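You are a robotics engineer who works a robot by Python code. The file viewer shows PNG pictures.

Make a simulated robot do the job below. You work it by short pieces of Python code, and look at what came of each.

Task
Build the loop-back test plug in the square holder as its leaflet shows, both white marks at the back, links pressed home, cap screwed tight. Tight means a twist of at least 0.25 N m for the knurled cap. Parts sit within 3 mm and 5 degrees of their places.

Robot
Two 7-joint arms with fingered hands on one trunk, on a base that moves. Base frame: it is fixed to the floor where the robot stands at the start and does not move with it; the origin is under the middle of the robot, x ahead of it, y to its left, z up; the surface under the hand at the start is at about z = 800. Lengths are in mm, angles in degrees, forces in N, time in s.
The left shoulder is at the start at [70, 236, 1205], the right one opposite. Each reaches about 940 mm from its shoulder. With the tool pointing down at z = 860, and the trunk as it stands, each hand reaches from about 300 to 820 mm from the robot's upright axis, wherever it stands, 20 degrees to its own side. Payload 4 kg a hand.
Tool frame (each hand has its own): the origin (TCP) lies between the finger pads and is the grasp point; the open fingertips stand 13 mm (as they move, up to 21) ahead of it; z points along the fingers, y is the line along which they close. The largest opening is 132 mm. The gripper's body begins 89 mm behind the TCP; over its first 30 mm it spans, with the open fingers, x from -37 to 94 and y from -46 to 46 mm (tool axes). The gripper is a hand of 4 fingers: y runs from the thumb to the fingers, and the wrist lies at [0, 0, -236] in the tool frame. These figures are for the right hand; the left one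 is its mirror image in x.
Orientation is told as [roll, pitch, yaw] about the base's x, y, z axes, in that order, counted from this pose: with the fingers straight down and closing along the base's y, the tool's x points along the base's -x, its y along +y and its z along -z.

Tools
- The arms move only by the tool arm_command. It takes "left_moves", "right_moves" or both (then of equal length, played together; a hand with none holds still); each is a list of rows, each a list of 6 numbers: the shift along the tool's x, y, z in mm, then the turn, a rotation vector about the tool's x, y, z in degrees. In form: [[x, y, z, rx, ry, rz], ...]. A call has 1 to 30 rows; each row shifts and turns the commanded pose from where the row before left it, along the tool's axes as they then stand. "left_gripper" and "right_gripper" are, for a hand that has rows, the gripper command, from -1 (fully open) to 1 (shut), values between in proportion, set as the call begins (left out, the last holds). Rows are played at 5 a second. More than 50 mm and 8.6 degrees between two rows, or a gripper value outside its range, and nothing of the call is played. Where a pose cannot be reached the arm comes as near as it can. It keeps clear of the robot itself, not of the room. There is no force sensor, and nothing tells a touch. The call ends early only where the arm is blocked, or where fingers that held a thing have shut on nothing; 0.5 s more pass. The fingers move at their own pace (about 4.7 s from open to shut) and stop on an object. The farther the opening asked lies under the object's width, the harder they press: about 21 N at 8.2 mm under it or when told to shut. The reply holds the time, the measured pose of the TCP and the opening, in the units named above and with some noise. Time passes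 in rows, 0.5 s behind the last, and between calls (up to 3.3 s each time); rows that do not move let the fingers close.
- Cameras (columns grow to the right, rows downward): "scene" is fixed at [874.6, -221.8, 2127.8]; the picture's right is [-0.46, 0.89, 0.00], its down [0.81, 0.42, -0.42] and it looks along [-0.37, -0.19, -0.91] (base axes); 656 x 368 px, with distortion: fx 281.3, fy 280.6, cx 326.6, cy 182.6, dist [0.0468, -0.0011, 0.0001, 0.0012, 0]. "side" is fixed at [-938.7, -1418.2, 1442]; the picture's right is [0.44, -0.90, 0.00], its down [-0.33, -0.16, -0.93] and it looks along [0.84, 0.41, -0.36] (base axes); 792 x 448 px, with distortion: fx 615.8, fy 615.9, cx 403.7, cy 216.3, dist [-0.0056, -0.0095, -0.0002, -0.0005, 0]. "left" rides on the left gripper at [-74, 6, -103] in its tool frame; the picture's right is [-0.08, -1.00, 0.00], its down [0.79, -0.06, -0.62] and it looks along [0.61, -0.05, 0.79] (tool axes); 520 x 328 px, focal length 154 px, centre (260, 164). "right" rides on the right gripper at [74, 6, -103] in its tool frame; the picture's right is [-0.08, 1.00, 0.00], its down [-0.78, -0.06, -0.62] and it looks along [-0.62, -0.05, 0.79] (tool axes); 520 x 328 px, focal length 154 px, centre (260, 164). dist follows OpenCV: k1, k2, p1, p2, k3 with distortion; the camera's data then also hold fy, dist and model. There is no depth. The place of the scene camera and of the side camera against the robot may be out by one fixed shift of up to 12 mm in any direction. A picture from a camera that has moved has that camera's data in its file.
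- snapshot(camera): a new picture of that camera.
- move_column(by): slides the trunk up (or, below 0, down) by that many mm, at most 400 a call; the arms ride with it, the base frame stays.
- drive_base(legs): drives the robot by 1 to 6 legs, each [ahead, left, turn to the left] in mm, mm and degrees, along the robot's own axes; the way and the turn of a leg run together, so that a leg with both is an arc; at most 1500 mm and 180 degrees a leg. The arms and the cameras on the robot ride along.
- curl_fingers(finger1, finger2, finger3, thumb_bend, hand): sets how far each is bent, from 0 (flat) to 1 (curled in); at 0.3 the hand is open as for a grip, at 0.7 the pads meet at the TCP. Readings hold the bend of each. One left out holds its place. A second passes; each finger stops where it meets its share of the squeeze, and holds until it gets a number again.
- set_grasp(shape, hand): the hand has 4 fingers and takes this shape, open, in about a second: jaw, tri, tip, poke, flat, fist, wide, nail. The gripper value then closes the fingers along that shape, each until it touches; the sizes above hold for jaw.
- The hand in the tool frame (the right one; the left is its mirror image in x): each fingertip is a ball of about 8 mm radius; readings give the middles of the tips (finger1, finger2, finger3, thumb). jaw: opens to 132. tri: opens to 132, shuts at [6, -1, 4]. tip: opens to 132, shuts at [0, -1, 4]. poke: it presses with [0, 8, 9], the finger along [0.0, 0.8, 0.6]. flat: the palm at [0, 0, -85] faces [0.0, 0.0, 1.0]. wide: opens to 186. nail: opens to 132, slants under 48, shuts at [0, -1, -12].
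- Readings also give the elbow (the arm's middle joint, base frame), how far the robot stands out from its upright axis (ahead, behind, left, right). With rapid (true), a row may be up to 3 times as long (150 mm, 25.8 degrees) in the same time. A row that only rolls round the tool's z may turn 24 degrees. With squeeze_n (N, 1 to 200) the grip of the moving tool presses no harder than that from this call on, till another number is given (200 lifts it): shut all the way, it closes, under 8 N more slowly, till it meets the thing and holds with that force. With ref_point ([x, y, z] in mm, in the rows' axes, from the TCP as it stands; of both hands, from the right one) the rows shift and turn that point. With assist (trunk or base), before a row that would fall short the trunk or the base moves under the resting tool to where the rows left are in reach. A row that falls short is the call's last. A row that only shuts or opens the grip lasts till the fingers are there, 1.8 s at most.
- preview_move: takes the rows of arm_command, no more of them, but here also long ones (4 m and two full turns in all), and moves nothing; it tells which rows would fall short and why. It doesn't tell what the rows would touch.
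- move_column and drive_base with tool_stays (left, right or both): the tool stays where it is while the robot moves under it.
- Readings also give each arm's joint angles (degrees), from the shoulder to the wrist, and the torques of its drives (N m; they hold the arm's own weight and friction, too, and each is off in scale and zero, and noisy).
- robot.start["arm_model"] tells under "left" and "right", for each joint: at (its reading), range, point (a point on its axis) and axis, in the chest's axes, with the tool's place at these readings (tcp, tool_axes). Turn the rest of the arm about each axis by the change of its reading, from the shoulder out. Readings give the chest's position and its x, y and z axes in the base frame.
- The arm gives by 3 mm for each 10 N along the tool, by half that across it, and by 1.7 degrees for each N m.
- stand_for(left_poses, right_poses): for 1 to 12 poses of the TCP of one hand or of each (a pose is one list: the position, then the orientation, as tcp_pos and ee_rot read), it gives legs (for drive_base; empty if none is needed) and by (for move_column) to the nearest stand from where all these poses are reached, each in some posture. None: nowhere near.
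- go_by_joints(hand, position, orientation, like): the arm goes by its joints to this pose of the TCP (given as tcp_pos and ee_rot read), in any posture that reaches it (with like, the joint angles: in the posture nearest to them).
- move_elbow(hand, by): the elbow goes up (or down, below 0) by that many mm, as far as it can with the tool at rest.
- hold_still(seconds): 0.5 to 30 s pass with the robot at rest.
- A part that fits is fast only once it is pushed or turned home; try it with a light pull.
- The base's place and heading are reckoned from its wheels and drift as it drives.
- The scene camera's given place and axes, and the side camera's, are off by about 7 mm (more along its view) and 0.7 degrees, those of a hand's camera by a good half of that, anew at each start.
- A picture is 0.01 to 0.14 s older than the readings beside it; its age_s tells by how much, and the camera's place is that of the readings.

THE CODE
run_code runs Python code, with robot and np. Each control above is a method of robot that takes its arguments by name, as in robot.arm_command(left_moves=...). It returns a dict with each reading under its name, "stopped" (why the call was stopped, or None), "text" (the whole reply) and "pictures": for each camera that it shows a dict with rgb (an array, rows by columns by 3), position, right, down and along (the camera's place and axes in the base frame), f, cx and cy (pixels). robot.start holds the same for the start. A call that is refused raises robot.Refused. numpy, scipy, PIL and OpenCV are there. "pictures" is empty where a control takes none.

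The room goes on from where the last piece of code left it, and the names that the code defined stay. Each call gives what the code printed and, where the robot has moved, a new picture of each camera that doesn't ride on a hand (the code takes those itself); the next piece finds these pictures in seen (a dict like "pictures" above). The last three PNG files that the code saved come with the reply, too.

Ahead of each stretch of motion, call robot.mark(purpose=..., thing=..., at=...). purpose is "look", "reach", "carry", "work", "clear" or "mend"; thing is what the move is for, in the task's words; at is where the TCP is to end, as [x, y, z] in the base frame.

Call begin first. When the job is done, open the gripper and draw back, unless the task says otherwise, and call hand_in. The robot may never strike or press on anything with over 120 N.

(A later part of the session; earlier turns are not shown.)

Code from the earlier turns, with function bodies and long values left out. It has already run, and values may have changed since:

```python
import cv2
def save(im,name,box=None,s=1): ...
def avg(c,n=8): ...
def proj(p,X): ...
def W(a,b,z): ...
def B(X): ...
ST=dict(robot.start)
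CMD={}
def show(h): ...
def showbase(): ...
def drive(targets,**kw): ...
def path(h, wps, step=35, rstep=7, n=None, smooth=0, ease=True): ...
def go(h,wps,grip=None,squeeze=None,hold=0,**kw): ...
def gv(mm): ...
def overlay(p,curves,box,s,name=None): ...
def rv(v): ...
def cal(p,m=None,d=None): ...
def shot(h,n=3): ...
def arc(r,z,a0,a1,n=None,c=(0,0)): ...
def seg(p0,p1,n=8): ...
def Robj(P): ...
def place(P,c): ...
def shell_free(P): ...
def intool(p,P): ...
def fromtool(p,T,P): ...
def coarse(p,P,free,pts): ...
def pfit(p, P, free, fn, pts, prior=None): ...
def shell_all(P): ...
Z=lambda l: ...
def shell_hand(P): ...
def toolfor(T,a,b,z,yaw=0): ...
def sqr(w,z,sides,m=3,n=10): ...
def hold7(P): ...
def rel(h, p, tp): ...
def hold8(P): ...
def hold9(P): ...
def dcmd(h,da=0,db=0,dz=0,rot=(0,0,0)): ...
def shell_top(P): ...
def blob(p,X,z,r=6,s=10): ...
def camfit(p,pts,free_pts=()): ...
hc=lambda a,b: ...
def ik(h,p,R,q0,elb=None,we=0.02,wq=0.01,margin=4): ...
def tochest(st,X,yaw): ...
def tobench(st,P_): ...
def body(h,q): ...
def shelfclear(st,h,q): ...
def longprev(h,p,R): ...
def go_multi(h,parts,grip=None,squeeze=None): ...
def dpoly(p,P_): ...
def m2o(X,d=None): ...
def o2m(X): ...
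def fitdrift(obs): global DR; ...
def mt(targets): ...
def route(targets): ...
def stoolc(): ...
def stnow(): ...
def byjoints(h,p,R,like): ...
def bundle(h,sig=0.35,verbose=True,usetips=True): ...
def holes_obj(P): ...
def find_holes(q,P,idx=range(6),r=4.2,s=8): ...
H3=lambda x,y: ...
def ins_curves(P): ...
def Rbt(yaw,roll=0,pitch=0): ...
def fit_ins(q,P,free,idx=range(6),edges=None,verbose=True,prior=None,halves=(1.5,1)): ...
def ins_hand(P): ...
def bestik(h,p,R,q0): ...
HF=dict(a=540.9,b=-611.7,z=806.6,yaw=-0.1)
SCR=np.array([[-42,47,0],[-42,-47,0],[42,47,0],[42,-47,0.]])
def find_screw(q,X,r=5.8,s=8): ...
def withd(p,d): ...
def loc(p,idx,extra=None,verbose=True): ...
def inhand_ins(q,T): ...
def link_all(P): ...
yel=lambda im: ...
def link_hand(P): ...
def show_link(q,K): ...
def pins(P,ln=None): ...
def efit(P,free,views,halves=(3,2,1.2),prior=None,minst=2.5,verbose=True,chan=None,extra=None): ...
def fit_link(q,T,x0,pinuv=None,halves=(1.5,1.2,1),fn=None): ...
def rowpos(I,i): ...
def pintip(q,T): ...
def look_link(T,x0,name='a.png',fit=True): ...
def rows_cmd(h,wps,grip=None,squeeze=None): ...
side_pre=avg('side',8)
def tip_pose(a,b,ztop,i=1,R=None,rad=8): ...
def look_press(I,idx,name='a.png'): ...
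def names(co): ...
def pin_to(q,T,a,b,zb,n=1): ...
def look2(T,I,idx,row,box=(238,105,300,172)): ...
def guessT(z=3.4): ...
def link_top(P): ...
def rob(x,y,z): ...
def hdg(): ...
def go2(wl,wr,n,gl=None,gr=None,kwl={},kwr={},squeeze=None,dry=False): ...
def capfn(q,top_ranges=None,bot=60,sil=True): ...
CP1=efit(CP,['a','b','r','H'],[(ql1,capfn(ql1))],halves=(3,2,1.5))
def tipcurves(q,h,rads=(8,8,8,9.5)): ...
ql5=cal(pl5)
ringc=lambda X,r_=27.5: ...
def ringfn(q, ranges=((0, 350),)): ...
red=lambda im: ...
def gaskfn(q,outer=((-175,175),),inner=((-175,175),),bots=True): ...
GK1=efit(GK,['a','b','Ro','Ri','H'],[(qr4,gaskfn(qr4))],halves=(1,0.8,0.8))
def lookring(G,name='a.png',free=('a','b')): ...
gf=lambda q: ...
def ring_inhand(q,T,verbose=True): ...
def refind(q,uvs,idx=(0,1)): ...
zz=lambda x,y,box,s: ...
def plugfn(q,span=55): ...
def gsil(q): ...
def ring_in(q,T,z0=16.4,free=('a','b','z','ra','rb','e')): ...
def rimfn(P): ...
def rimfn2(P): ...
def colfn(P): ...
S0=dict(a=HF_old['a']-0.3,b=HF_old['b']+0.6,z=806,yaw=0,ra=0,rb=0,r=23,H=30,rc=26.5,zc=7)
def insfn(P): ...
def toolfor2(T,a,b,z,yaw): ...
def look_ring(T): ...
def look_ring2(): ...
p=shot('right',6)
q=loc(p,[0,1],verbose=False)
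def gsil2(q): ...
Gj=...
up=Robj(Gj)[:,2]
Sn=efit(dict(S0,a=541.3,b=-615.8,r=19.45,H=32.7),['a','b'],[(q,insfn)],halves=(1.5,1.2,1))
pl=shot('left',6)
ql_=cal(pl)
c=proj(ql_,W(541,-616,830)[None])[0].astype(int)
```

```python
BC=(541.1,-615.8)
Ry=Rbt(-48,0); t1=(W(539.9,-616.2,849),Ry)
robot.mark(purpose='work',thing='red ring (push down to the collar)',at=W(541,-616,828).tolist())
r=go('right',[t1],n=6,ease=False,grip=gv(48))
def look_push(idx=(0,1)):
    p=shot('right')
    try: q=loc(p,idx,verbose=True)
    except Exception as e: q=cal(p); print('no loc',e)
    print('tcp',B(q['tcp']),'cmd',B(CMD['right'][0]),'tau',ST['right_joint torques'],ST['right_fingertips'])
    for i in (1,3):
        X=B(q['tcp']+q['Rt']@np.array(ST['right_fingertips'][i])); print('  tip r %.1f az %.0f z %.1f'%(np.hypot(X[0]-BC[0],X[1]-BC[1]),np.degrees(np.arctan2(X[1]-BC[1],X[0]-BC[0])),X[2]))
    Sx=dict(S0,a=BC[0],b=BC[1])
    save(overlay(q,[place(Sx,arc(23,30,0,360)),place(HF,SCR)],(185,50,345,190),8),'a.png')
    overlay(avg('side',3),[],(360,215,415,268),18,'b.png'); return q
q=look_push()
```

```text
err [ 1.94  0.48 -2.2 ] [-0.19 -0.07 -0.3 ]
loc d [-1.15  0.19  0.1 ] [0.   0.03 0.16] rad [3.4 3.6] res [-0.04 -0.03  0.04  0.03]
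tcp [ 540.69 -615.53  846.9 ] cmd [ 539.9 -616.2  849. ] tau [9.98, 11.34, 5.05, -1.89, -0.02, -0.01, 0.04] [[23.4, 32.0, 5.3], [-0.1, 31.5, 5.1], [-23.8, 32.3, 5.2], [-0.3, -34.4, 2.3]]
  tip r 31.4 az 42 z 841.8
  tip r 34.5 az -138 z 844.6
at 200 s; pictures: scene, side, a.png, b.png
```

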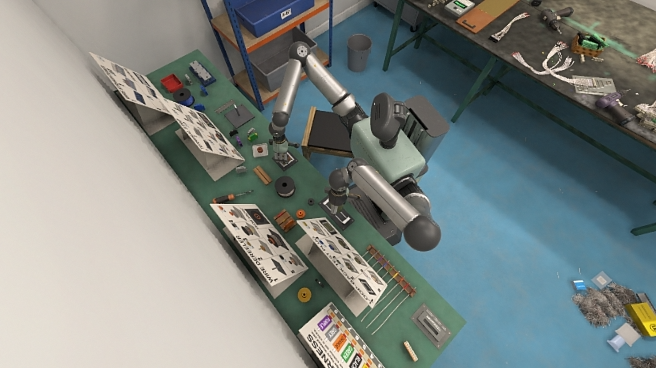

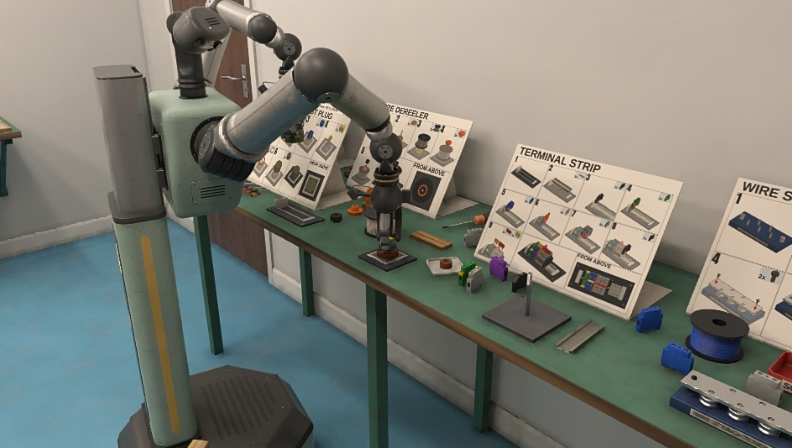

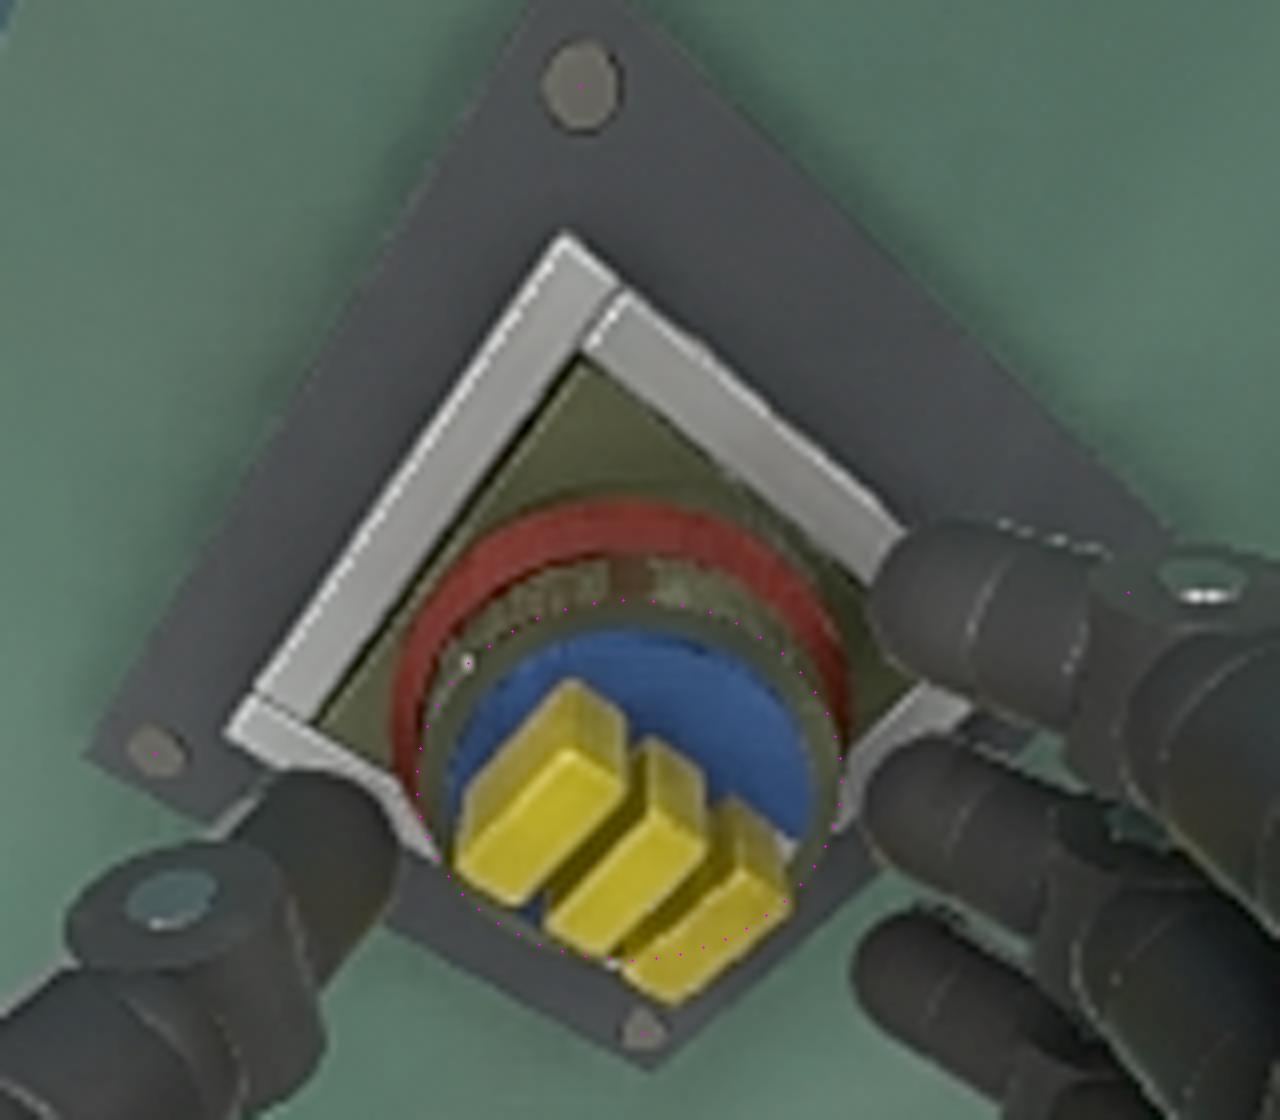

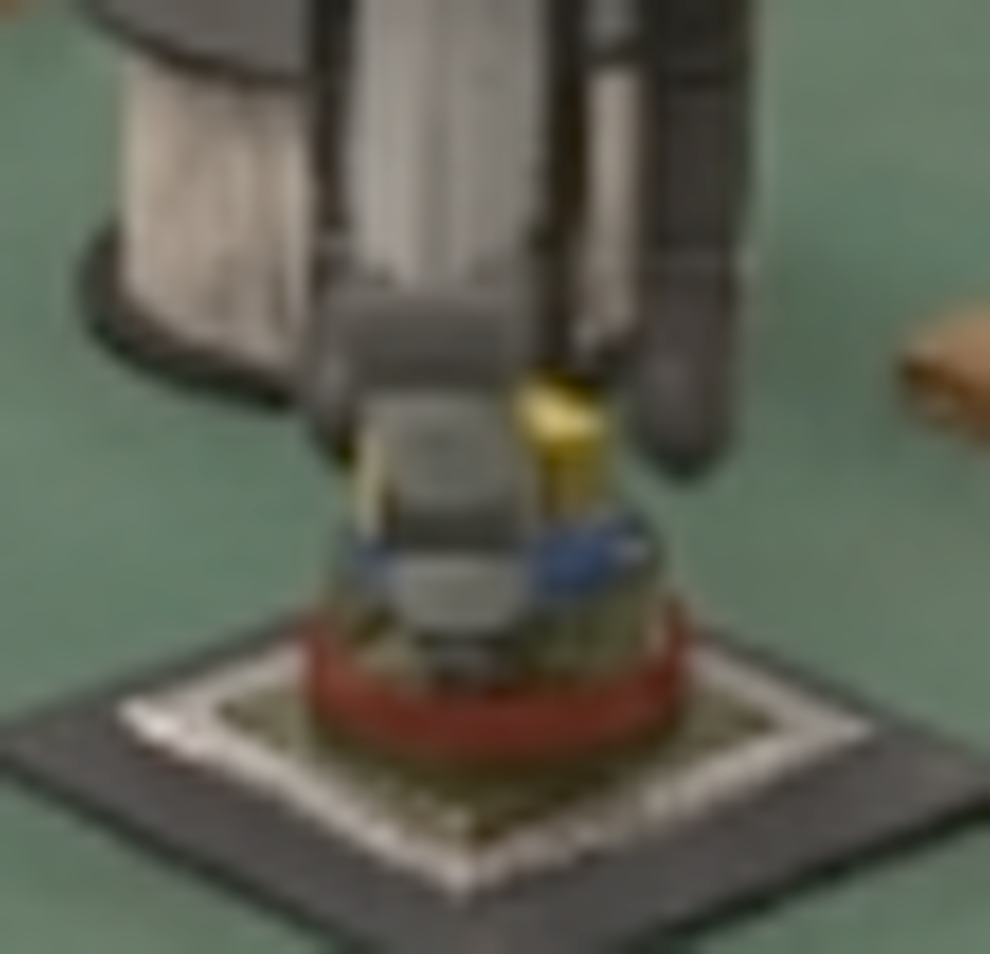

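```python
p=shot('right',6); q=loc(p,[0,1,3])
def gsil3(q):
    def fn(P):
        v=Robj(P).T@(B(q['position'])-np.array([P['a'],P['b'],P['z']])); az=np.degrees(np.arctan2(v[1],v[0]))
        A=lambda r_,z,a0,a1: arc(r_,z,az+a0,az+a1,n=max(3,int(abs(a1-a0)/4)))
        return [A(P['Ro'],0,-60,60),A(P['Ri'],P['H'],-55,55),A(P['Ro'],P['H'],75,100),A(P['Ro'],P['H'],-92,-75)]
    return fn
Sr=efit(dict(S0,a=BC[0],b=BC[1]),['a','b'],[(q,lambda P:[arc(23,P['H'],-135,-100,n=10),arc(23,P['H'],10,50,n=10),arc(23,P['H'],70,200,n=24)])],halves=(1.2,1),minst=1.5)
Gd=efit(dict(GK1,a=BC[0],b=BC[1],z=815,ra=0,rb=0,yaw=0,Ro=27.4,Ri=23.6,H=4.0),['a','b','z','ra','rb'],[(q,gsil3(q))],halves=(3,2,1.2,1),chan=red,prior=dict(a=(Sr['a'],0.35),b=(Sr['b'],0.35)))
Gd0=efit(dict(Gd,a=Sr['a'],b=Sr['b'],ra=0,rb=0),['z'],[(q,gsil3(q))],halves=(1.2,1),chan=red)
save(overlay(q,[place(Gd,c) for c in gsil3(q)(Gd)]+[place(Sr,arc(23,30,0,360))],(220,90,310,180),12),'a.png')
sd=avg('side',8)
a1=cv2.resize(side_pre['rgb'][235:268,365:410],None,fx=22,fy=22,interpolation=cv2.INTER_CUBIC); a2=cv2.resize(sd['rgb'][235:268,365:410],None,fx=22,fy=22,interpolation=cv2.INTER_CUBIC)
save((255*(np.hstack([a1[:,:495],a2[:,495:]])/255.)**0.6).astype(np.uint8),'b.png')
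save(overlay(ql5,[],(290,105,345,150),20),'c.png')
```

```text
loc d [-1.21  0.2   0.3 ] [-0.03 -0.04  0.14] rad [3.4 3.6 3.7] res [-0.06 -0.04  0.07 -0.02 -0.    0.07]
a=541.03(0.09) b=-615.64(0.09) n 36 med px 0.36
a=541.15(0.13) b=-616.97(0.16) z=817.97(0.54) ra=1.02(0.89) rb=1.09(0.93) n 69 med px 0.10
z=821.53(0.15) n 51 med px 0.19
at 200 s; pictures: a.png, b.png, c.png
```

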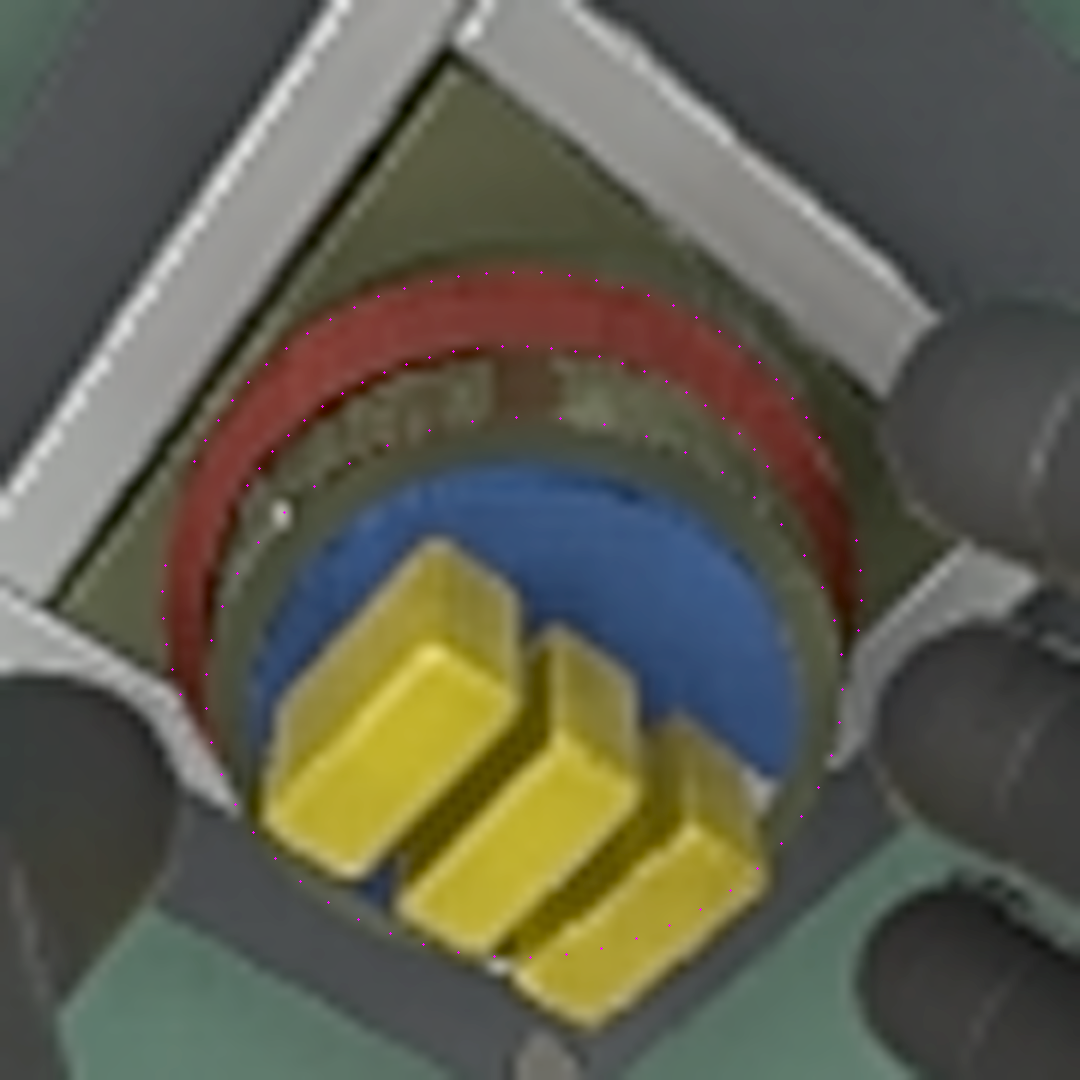

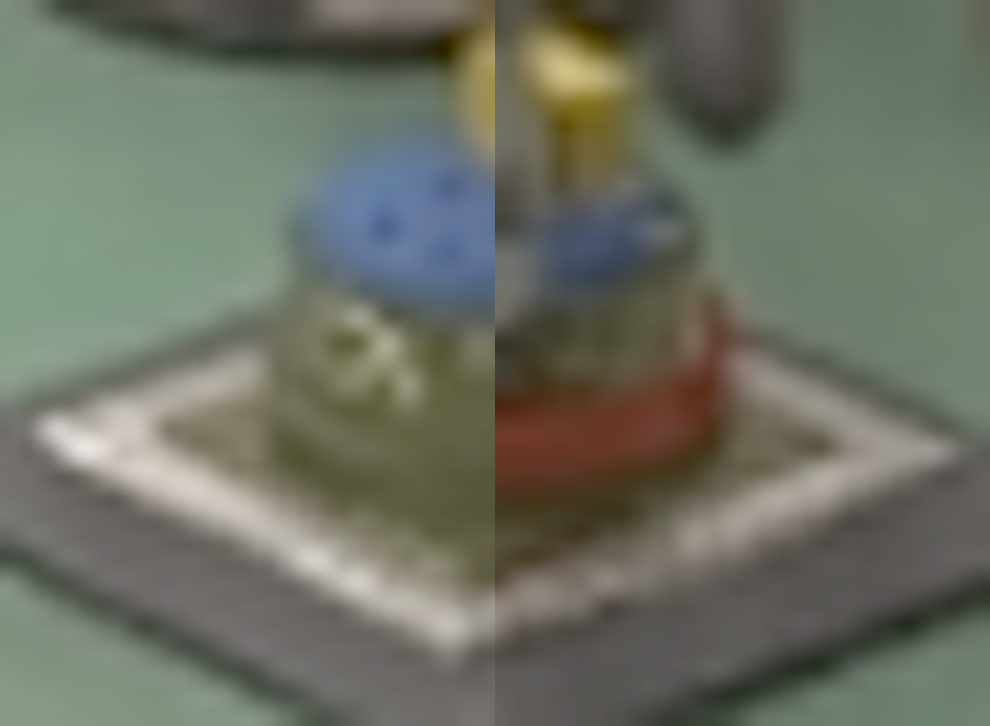

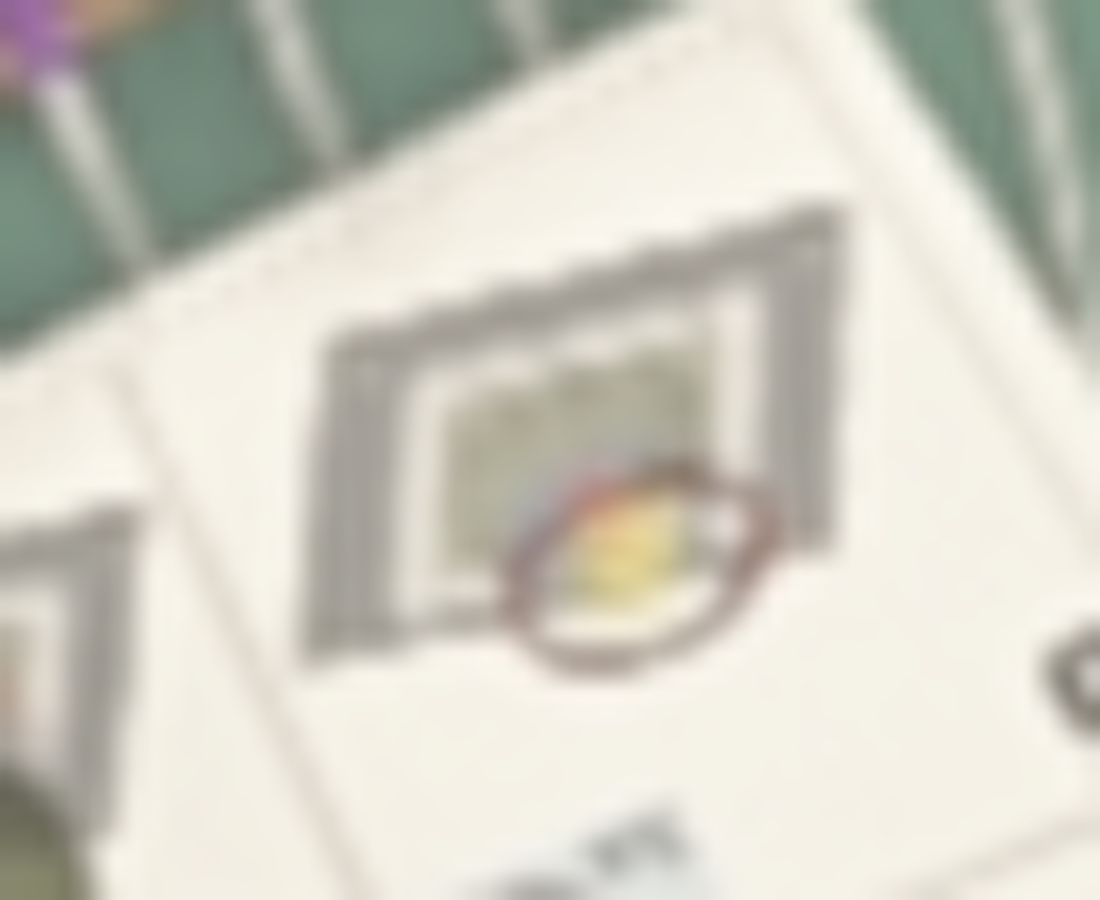

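```python
import inspect
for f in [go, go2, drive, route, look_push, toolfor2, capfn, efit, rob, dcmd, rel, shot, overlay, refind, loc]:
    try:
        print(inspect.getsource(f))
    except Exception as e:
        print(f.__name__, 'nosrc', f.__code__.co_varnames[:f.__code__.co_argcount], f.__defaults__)
print(CP1)
show('right'); show('left'); showbase()
look_push()
```

```text
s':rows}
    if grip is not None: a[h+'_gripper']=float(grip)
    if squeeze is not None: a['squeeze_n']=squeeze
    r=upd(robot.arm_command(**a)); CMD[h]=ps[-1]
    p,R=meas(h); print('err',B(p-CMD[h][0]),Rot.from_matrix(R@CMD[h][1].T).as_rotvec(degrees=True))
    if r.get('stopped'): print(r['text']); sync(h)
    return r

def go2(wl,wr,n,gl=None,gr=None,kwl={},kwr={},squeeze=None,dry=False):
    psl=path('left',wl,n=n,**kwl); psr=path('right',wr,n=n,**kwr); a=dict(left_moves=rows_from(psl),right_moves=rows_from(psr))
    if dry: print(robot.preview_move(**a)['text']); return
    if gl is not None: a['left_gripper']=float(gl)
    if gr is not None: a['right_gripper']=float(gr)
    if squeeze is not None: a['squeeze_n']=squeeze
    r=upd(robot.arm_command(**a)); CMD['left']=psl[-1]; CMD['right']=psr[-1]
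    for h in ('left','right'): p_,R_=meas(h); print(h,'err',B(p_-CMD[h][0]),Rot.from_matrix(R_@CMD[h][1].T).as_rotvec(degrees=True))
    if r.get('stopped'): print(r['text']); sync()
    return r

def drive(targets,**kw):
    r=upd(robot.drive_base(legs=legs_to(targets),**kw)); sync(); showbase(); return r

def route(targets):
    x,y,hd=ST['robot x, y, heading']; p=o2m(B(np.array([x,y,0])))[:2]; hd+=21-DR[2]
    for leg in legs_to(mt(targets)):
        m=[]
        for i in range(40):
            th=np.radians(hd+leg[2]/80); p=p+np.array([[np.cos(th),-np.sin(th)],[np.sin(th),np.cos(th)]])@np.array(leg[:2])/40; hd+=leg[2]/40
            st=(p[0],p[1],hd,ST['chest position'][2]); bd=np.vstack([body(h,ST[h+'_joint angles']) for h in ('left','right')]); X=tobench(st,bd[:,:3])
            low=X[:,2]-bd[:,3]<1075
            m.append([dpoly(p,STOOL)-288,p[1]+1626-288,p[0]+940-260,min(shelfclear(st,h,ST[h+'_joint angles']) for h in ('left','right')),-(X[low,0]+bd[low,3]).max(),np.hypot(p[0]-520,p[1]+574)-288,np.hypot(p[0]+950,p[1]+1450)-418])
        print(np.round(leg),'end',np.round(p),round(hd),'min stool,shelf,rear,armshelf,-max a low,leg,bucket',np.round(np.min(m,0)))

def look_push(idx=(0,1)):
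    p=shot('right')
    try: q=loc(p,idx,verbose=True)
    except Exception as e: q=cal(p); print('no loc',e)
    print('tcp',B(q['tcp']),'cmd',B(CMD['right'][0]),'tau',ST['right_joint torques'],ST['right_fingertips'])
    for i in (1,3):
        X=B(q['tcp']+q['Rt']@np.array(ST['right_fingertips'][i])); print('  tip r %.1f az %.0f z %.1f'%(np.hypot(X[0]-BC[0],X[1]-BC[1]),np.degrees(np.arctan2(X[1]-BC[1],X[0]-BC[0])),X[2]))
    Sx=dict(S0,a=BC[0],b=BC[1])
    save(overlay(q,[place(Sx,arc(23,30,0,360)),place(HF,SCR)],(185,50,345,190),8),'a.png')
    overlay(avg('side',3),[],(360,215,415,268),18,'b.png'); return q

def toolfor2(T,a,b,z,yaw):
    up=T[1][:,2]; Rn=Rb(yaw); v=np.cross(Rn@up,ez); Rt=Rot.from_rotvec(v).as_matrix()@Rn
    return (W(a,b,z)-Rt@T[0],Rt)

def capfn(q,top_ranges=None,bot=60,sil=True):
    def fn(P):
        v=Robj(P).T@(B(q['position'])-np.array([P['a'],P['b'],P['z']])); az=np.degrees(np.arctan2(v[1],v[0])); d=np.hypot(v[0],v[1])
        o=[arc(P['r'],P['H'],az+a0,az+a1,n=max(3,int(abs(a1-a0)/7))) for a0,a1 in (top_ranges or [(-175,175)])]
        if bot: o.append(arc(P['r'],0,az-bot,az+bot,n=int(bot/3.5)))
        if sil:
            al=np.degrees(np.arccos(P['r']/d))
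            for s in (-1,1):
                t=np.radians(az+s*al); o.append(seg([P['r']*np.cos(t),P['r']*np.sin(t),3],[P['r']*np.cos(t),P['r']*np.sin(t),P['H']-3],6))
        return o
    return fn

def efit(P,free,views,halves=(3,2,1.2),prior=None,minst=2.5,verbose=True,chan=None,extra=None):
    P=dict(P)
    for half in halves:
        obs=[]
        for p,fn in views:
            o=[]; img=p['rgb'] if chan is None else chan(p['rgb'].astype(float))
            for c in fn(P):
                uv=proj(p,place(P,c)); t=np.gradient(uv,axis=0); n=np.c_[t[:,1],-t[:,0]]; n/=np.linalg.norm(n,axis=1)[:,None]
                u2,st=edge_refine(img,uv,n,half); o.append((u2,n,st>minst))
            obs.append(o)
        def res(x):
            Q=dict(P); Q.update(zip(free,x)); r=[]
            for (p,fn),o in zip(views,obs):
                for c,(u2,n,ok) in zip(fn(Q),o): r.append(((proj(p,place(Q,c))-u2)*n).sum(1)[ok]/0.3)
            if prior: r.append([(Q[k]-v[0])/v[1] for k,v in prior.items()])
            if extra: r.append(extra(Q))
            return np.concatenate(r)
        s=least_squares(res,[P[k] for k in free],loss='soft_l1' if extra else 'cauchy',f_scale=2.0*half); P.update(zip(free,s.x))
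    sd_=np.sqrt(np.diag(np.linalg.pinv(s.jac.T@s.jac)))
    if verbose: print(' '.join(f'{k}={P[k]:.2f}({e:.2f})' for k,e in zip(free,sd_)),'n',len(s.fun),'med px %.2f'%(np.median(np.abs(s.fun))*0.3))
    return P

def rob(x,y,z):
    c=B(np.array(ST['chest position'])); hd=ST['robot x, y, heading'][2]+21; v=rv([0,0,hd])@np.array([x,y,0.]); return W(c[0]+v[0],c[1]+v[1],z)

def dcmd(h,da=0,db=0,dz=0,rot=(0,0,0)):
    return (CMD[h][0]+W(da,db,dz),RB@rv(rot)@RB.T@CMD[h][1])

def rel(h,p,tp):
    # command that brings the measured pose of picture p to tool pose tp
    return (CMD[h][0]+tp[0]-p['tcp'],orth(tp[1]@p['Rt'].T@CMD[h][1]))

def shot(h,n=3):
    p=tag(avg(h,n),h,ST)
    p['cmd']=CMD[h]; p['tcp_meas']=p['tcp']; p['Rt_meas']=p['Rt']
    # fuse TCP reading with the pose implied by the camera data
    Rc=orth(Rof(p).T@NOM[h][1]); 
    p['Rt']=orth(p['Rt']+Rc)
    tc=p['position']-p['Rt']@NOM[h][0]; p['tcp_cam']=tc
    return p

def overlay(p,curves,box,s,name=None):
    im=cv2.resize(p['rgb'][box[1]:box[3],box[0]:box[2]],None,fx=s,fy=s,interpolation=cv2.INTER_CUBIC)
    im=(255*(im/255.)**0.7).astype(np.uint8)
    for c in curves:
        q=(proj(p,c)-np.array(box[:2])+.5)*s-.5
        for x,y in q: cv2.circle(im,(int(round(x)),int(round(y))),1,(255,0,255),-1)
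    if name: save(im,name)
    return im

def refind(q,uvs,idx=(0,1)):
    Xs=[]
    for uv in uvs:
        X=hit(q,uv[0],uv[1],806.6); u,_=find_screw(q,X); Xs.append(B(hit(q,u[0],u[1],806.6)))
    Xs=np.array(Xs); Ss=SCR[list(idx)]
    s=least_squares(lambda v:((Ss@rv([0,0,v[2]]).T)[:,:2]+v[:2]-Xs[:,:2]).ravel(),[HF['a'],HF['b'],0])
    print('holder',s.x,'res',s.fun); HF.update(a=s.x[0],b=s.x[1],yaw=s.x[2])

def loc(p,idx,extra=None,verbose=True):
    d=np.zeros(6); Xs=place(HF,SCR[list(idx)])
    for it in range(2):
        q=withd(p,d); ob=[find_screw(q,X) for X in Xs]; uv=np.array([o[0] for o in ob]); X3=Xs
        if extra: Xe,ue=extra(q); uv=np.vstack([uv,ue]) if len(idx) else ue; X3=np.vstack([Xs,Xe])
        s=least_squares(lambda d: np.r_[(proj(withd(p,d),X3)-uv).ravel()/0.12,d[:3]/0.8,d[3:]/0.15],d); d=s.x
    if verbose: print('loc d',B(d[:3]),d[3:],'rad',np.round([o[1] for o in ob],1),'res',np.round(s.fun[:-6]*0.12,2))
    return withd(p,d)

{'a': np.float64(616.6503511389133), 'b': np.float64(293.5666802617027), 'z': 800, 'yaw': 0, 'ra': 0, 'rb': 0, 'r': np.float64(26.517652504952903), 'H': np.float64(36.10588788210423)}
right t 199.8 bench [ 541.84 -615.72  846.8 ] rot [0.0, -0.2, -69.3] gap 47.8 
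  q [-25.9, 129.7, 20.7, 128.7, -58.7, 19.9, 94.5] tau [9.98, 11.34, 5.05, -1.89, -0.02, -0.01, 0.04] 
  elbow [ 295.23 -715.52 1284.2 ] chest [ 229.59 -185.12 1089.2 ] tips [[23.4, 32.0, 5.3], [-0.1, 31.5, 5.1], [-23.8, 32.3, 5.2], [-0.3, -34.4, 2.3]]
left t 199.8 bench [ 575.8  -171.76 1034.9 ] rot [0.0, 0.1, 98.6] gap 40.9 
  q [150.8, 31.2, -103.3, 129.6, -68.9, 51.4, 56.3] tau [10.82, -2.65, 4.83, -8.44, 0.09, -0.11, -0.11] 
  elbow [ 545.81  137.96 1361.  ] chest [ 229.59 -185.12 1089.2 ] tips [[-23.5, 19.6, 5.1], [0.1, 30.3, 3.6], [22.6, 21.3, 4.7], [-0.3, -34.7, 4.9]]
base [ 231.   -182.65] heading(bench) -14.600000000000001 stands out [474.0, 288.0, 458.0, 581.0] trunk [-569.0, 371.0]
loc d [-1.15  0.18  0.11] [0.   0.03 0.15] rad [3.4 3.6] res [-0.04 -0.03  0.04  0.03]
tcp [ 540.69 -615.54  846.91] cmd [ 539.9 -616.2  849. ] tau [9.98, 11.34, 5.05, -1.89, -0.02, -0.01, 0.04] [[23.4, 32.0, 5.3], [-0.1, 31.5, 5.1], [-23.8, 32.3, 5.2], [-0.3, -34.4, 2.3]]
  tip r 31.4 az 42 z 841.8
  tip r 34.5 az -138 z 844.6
at 200 s; pictures: a.png, b.png
```

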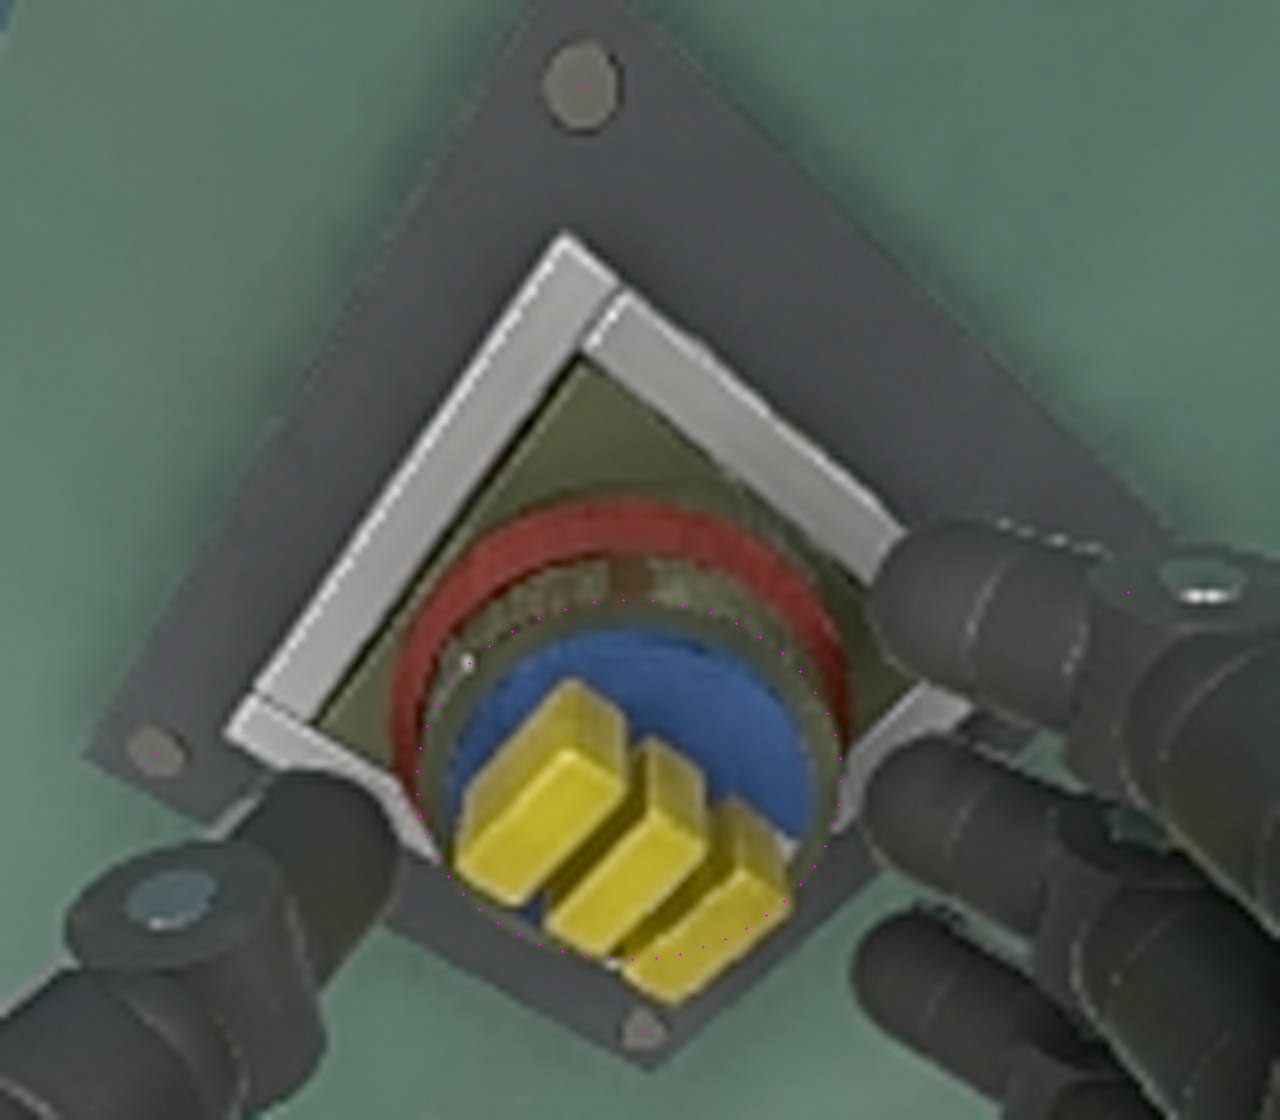

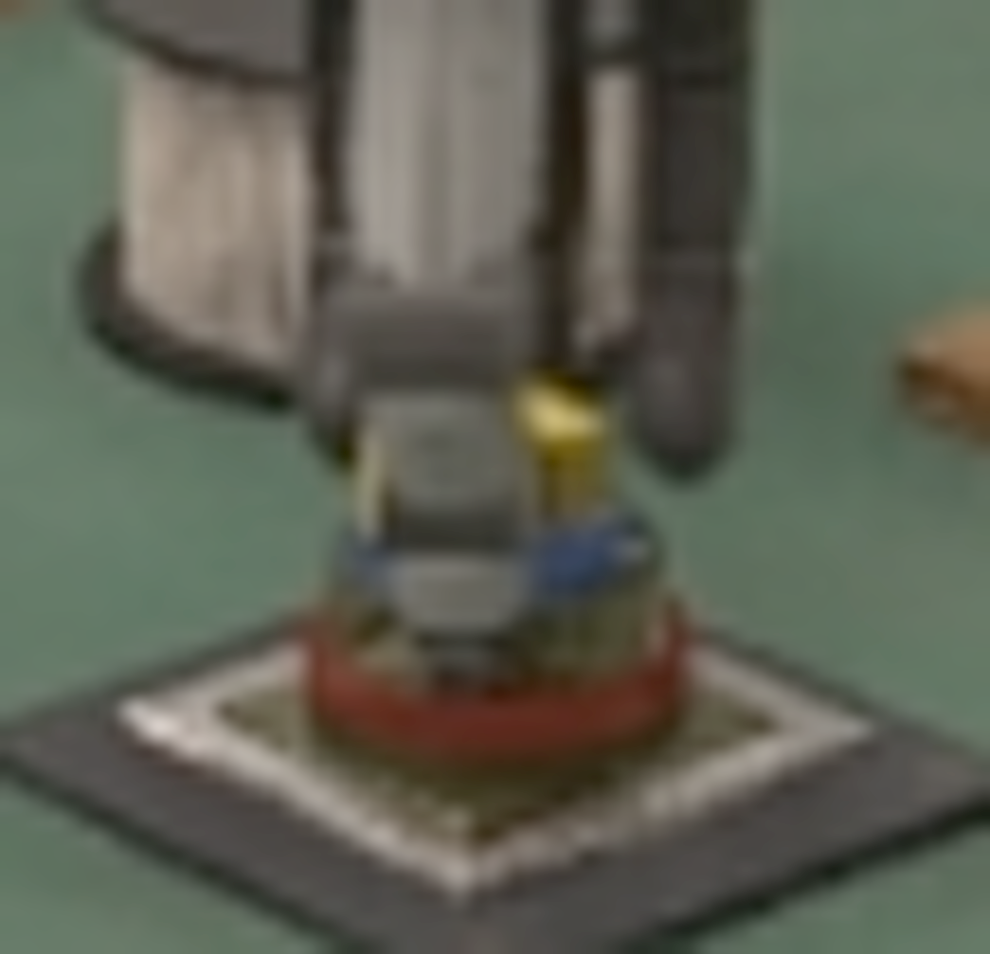

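```python
names=[k for k,v in list(globals().items()) if isinstance(v,dict) and 'rgb' in v]
for k in names:
    v=globals()[k]
    print(k,v['rgb'].shape[:2],np.round(B(np.array(v['position']))),np.round(B(np.array(v['along'])),2))
print(S0)
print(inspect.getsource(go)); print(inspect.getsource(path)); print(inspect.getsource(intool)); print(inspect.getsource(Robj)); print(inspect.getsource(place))
```

```text
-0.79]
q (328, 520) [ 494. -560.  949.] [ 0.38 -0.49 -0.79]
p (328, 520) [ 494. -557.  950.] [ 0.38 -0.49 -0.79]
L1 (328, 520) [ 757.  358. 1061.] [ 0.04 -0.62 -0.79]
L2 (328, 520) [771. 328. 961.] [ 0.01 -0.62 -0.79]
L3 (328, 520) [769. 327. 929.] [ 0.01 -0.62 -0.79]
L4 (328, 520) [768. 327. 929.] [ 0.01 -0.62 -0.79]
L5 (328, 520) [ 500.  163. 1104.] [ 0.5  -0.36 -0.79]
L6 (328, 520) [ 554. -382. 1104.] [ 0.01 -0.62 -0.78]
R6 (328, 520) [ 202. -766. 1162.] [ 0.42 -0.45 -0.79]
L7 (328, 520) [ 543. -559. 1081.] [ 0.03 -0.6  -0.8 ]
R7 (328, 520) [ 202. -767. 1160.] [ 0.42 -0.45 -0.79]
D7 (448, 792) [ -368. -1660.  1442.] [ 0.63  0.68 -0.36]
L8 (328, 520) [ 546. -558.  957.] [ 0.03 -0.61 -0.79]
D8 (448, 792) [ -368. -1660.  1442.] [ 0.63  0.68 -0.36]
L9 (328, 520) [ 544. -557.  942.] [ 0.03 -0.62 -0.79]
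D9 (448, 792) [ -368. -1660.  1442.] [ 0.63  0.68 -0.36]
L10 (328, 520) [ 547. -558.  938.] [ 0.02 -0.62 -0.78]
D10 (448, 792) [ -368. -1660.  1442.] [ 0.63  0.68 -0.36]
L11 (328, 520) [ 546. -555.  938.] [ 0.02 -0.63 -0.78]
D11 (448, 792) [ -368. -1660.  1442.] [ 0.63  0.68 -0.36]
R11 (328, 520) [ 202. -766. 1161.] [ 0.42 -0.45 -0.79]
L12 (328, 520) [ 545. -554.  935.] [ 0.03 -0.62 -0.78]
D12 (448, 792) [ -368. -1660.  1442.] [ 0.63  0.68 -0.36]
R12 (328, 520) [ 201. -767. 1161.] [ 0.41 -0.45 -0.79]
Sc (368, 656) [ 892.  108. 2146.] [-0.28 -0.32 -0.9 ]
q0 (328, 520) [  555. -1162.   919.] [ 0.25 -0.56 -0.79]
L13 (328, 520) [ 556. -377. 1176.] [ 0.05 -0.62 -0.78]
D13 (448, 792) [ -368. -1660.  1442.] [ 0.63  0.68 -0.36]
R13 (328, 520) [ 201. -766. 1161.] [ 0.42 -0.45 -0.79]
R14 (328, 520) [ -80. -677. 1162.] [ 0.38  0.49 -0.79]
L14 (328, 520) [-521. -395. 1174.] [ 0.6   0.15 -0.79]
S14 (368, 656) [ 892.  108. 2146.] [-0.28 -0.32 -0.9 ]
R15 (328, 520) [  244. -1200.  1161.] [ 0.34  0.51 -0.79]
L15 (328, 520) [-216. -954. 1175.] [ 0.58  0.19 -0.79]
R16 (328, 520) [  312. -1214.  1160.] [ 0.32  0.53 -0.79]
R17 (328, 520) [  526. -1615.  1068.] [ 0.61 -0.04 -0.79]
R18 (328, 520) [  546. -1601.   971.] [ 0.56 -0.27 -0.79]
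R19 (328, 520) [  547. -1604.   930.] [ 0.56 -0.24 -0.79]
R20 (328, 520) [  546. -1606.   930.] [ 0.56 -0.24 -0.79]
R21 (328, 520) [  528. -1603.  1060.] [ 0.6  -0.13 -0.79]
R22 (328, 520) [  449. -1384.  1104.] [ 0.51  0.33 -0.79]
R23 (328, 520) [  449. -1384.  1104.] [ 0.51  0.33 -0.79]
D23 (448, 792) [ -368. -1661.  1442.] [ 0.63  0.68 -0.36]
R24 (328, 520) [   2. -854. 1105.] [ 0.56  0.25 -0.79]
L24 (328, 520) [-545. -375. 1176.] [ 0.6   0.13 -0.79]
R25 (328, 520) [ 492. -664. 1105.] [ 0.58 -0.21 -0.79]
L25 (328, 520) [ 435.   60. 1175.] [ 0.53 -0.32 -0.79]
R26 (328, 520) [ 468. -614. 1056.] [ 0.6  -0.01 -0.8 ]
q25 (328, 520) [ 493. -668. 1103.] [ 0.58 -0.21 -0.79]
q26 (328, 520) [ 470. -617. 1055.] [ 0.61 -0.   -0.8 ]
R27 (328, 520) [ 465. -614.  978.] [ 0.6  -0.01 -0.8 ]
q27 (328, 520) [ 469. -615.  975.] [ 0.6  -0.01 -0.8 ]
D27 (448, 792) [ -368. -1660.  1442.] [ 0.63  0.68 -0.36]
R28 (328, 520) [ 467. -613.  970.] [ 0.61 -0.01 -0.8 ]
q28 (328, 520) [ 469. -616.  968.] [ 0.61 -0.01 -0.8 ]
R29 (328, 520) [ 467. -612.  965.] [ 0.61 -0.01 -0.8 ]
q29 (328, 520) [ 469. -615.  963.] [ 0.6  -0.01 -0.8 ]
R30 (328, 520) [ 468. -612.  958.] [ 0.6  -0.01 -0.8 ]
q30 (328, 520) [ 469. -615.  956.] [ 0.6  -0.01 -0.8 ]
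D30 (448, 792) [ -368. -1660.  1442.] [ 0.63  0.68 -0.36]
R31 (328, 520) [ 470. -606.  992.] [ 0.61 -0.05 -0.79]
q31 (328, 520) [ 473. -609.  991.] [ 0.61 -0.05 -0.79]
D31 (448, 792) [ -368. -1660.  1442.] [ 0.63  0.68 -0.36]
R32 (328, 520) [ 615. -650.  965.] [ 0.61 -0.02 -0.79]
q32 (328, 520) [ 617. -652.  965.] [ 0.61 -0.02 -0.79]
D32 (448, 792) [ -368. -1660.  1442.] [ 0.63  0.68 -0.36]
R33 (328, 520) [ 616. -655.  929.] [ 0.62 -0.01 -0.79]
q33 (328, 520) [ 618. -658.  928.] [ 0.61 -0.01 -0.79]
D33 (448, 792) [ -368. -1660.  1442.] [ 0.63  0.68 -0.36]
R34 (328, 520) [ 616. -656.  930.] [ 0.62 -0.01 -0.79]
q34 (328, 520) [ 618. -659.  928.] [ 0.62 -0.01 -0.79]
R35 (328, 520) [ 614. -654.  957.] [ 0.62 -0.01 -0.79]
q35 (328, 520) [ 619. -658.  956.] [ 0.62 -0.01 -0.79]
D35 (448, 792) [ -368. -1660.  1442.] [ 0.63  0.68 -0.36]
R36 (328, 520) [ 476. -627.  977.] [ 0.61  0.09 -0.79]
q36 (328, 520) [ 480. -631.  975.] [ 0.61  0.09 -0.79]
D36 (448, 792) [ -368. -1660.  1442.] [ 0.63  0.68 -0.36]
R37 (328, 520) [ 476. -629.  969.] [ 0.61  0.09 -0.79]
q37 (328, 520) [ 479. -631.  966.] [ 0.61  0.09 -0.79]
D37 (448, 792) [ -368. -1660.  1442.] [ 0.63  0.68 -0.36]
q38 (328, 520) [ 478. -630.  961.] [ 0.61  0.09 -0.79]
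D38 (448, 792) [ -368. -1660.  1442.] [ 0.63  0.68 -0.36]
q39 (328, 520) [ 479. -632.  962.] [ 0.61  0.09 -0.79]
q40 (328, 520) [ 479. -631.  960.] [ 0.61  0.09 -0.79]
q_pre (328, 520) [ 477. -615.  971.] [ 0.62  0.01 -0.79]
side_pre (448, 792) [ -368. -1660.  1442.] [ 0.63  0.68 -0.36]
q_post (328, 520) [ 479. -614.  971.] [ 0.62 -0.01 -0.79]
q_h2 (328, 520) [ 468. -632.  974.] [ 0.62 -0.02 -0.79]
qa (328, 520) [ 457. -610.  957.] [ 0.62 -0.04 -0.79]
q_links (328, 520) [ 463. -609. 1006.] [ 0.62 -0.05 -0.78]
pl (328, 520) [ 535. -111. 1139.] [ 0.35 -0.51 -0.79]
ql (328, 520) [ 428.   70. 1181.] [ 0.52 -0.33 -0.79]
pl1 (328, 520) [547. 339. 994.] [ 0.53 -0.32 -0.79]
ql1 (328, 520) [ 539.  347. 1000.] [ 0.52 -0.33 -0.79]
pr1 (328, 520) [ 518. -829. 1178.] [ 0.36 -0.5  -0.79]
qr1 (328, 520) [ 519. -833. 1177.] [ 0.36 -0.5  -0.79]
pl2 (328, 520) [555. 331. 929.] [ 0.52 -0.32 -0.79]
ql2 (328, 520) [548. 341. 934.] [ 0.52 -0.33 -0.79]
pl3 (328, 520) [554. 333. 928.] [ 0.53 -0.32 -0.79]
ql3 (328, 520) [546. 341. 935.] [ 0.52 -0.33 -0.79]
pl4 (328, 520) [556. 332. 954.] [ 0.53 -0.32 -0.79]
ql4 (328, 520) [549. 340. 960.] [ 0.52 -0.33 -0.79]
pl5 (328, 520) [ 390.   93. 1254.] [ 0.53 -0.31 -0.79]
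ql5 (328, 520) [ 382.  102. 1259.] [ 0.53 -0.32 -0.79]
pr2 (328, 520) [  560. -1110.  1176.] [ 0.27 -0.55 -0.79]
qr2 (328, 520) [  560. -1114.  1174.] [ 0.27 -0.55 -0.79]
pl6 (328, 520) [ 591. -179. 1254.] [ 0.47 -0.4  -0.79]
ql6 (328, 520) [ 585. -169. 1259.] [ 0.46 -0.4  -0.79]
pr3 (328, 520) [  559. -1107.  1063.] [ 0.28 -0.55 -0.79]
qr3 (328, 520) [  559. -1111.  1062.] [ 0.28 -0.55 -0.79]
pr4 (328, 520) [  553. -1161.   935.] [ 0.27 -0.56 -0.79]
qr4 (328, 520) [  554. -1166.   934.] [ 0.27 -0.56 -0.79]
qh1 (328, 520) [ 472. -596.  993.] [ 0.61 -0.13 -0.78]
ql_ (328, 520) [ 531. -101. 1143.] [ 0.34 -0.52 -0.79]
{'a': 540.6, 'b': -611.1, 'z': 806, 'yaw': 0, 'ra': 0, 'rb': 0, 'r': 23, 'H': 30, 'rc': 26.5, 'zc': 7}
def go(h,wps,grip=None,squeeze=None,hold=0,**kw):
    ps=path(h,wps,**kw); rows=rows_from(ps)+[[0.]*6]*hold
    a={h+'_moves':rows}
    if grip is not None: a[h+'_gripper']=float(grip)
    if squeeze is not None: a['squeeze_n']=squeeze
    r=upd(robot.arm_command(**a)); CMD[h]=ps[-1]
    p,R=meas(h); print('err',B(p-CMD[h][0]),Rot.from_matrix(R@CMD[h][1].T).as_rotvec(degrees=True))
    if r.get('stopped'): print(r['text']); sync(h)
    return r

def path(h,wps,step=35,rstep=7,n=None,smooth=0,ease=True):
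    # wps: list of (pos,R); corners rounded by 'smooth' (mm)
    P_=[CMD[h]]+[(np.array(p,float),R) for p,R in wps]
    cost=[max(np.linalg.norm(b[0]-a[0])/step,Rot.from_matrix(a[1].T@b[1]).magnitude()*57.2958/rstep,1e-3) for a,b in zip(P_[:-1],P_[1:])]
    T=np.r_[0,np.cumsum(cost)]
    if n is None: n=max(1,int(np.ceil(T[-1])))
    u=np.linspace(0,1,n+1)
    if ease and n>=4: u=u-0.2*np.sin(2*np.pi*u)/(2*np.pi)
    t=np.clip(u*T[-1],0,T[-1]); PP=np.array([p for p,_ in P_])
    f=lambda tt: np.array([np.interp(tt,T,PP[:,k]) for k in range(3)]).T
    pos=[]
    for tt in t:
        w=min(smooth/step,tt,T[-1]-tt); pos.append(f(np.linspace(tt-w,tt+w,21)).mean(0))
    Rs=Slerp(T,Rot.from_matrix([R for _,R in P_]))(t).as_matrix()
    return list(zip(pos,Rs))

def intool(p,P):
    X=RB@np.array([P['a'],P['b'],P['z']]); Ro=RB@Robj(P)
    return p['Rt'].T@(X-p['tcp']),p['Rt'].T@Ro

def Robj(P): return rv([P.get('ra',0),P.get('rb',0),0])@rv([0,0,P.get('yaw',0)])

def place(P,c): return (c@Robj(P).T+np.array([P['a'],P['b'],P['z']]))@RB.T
at 200 s; pictures: none, as the robot has not moved
```

```python
def crop_at(p,X,hw,s):
    u=proj(p,X[None])[0].astype(int); box=(max(0,u[0]-hw),max(0,u[1]-hw),u[0]+hw,u[1]+hw); return box
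ims=[]
for k in ['L3','L7','L12']:
    p_=globals()[k]; X=p_['tcp']+p_['Rt']@np.array([0,0,15.]); box=crop_at(p_,X,70,5); ims.append(overlay(p_,[],box,5))
save(np.hstack(ims),'a.png')
ims=[]
for k in ['D7','D8','D13']:
    p_=globals()[k]; X=globals()['L'+k[1:]]['tcp'] if k!='D13' else W(541,-616,830); box=crop_at(p_,X-np.array([0,0,10.]),25,12); ims.append(overlay(p_,[],box,12))
save(np.hstack(ims),'b.png')
ims=[]
for k in ['q26','q27','qa']:
    p_=globals()[k]; X=W(541,-616,820); box=crop_at(p_,X,50,7); ims.append(overlay(p_,[],box,7))
save(np.hstack(ims),'c.png')
```

```text
at 200 s; pictures: b.png
```

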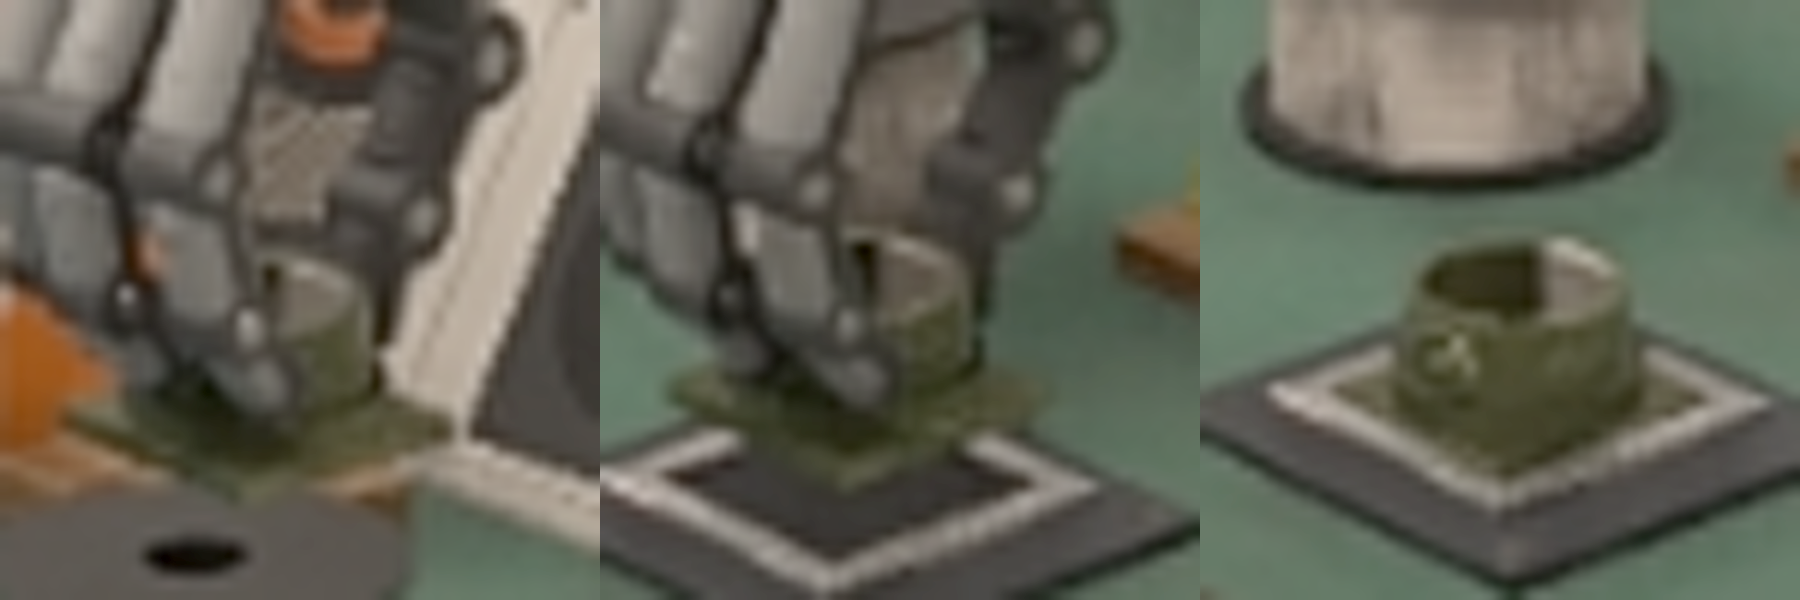

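```python
ims=[]
for k in ['L3','L12']:
    p_=globals()[k]; X=p_['tcp']+p_['Rt']@np.array([0,0,15.]); box=crop_at(p_,X,55,7); ims.append(overlay(p_,[],box,7))
save(np.hstack(ims),'a.png')
ims=[]
for k in ['q27','qa']:
    p_=globals()[k]; X=W(541,-616,820); box=crop_at(p_,X,45,8); ims.append(overlay(p_,[],box,8))
save(np.hstack(ims),'c.png')
```

```text
at 200 s; pictures: a.png, c.png
```

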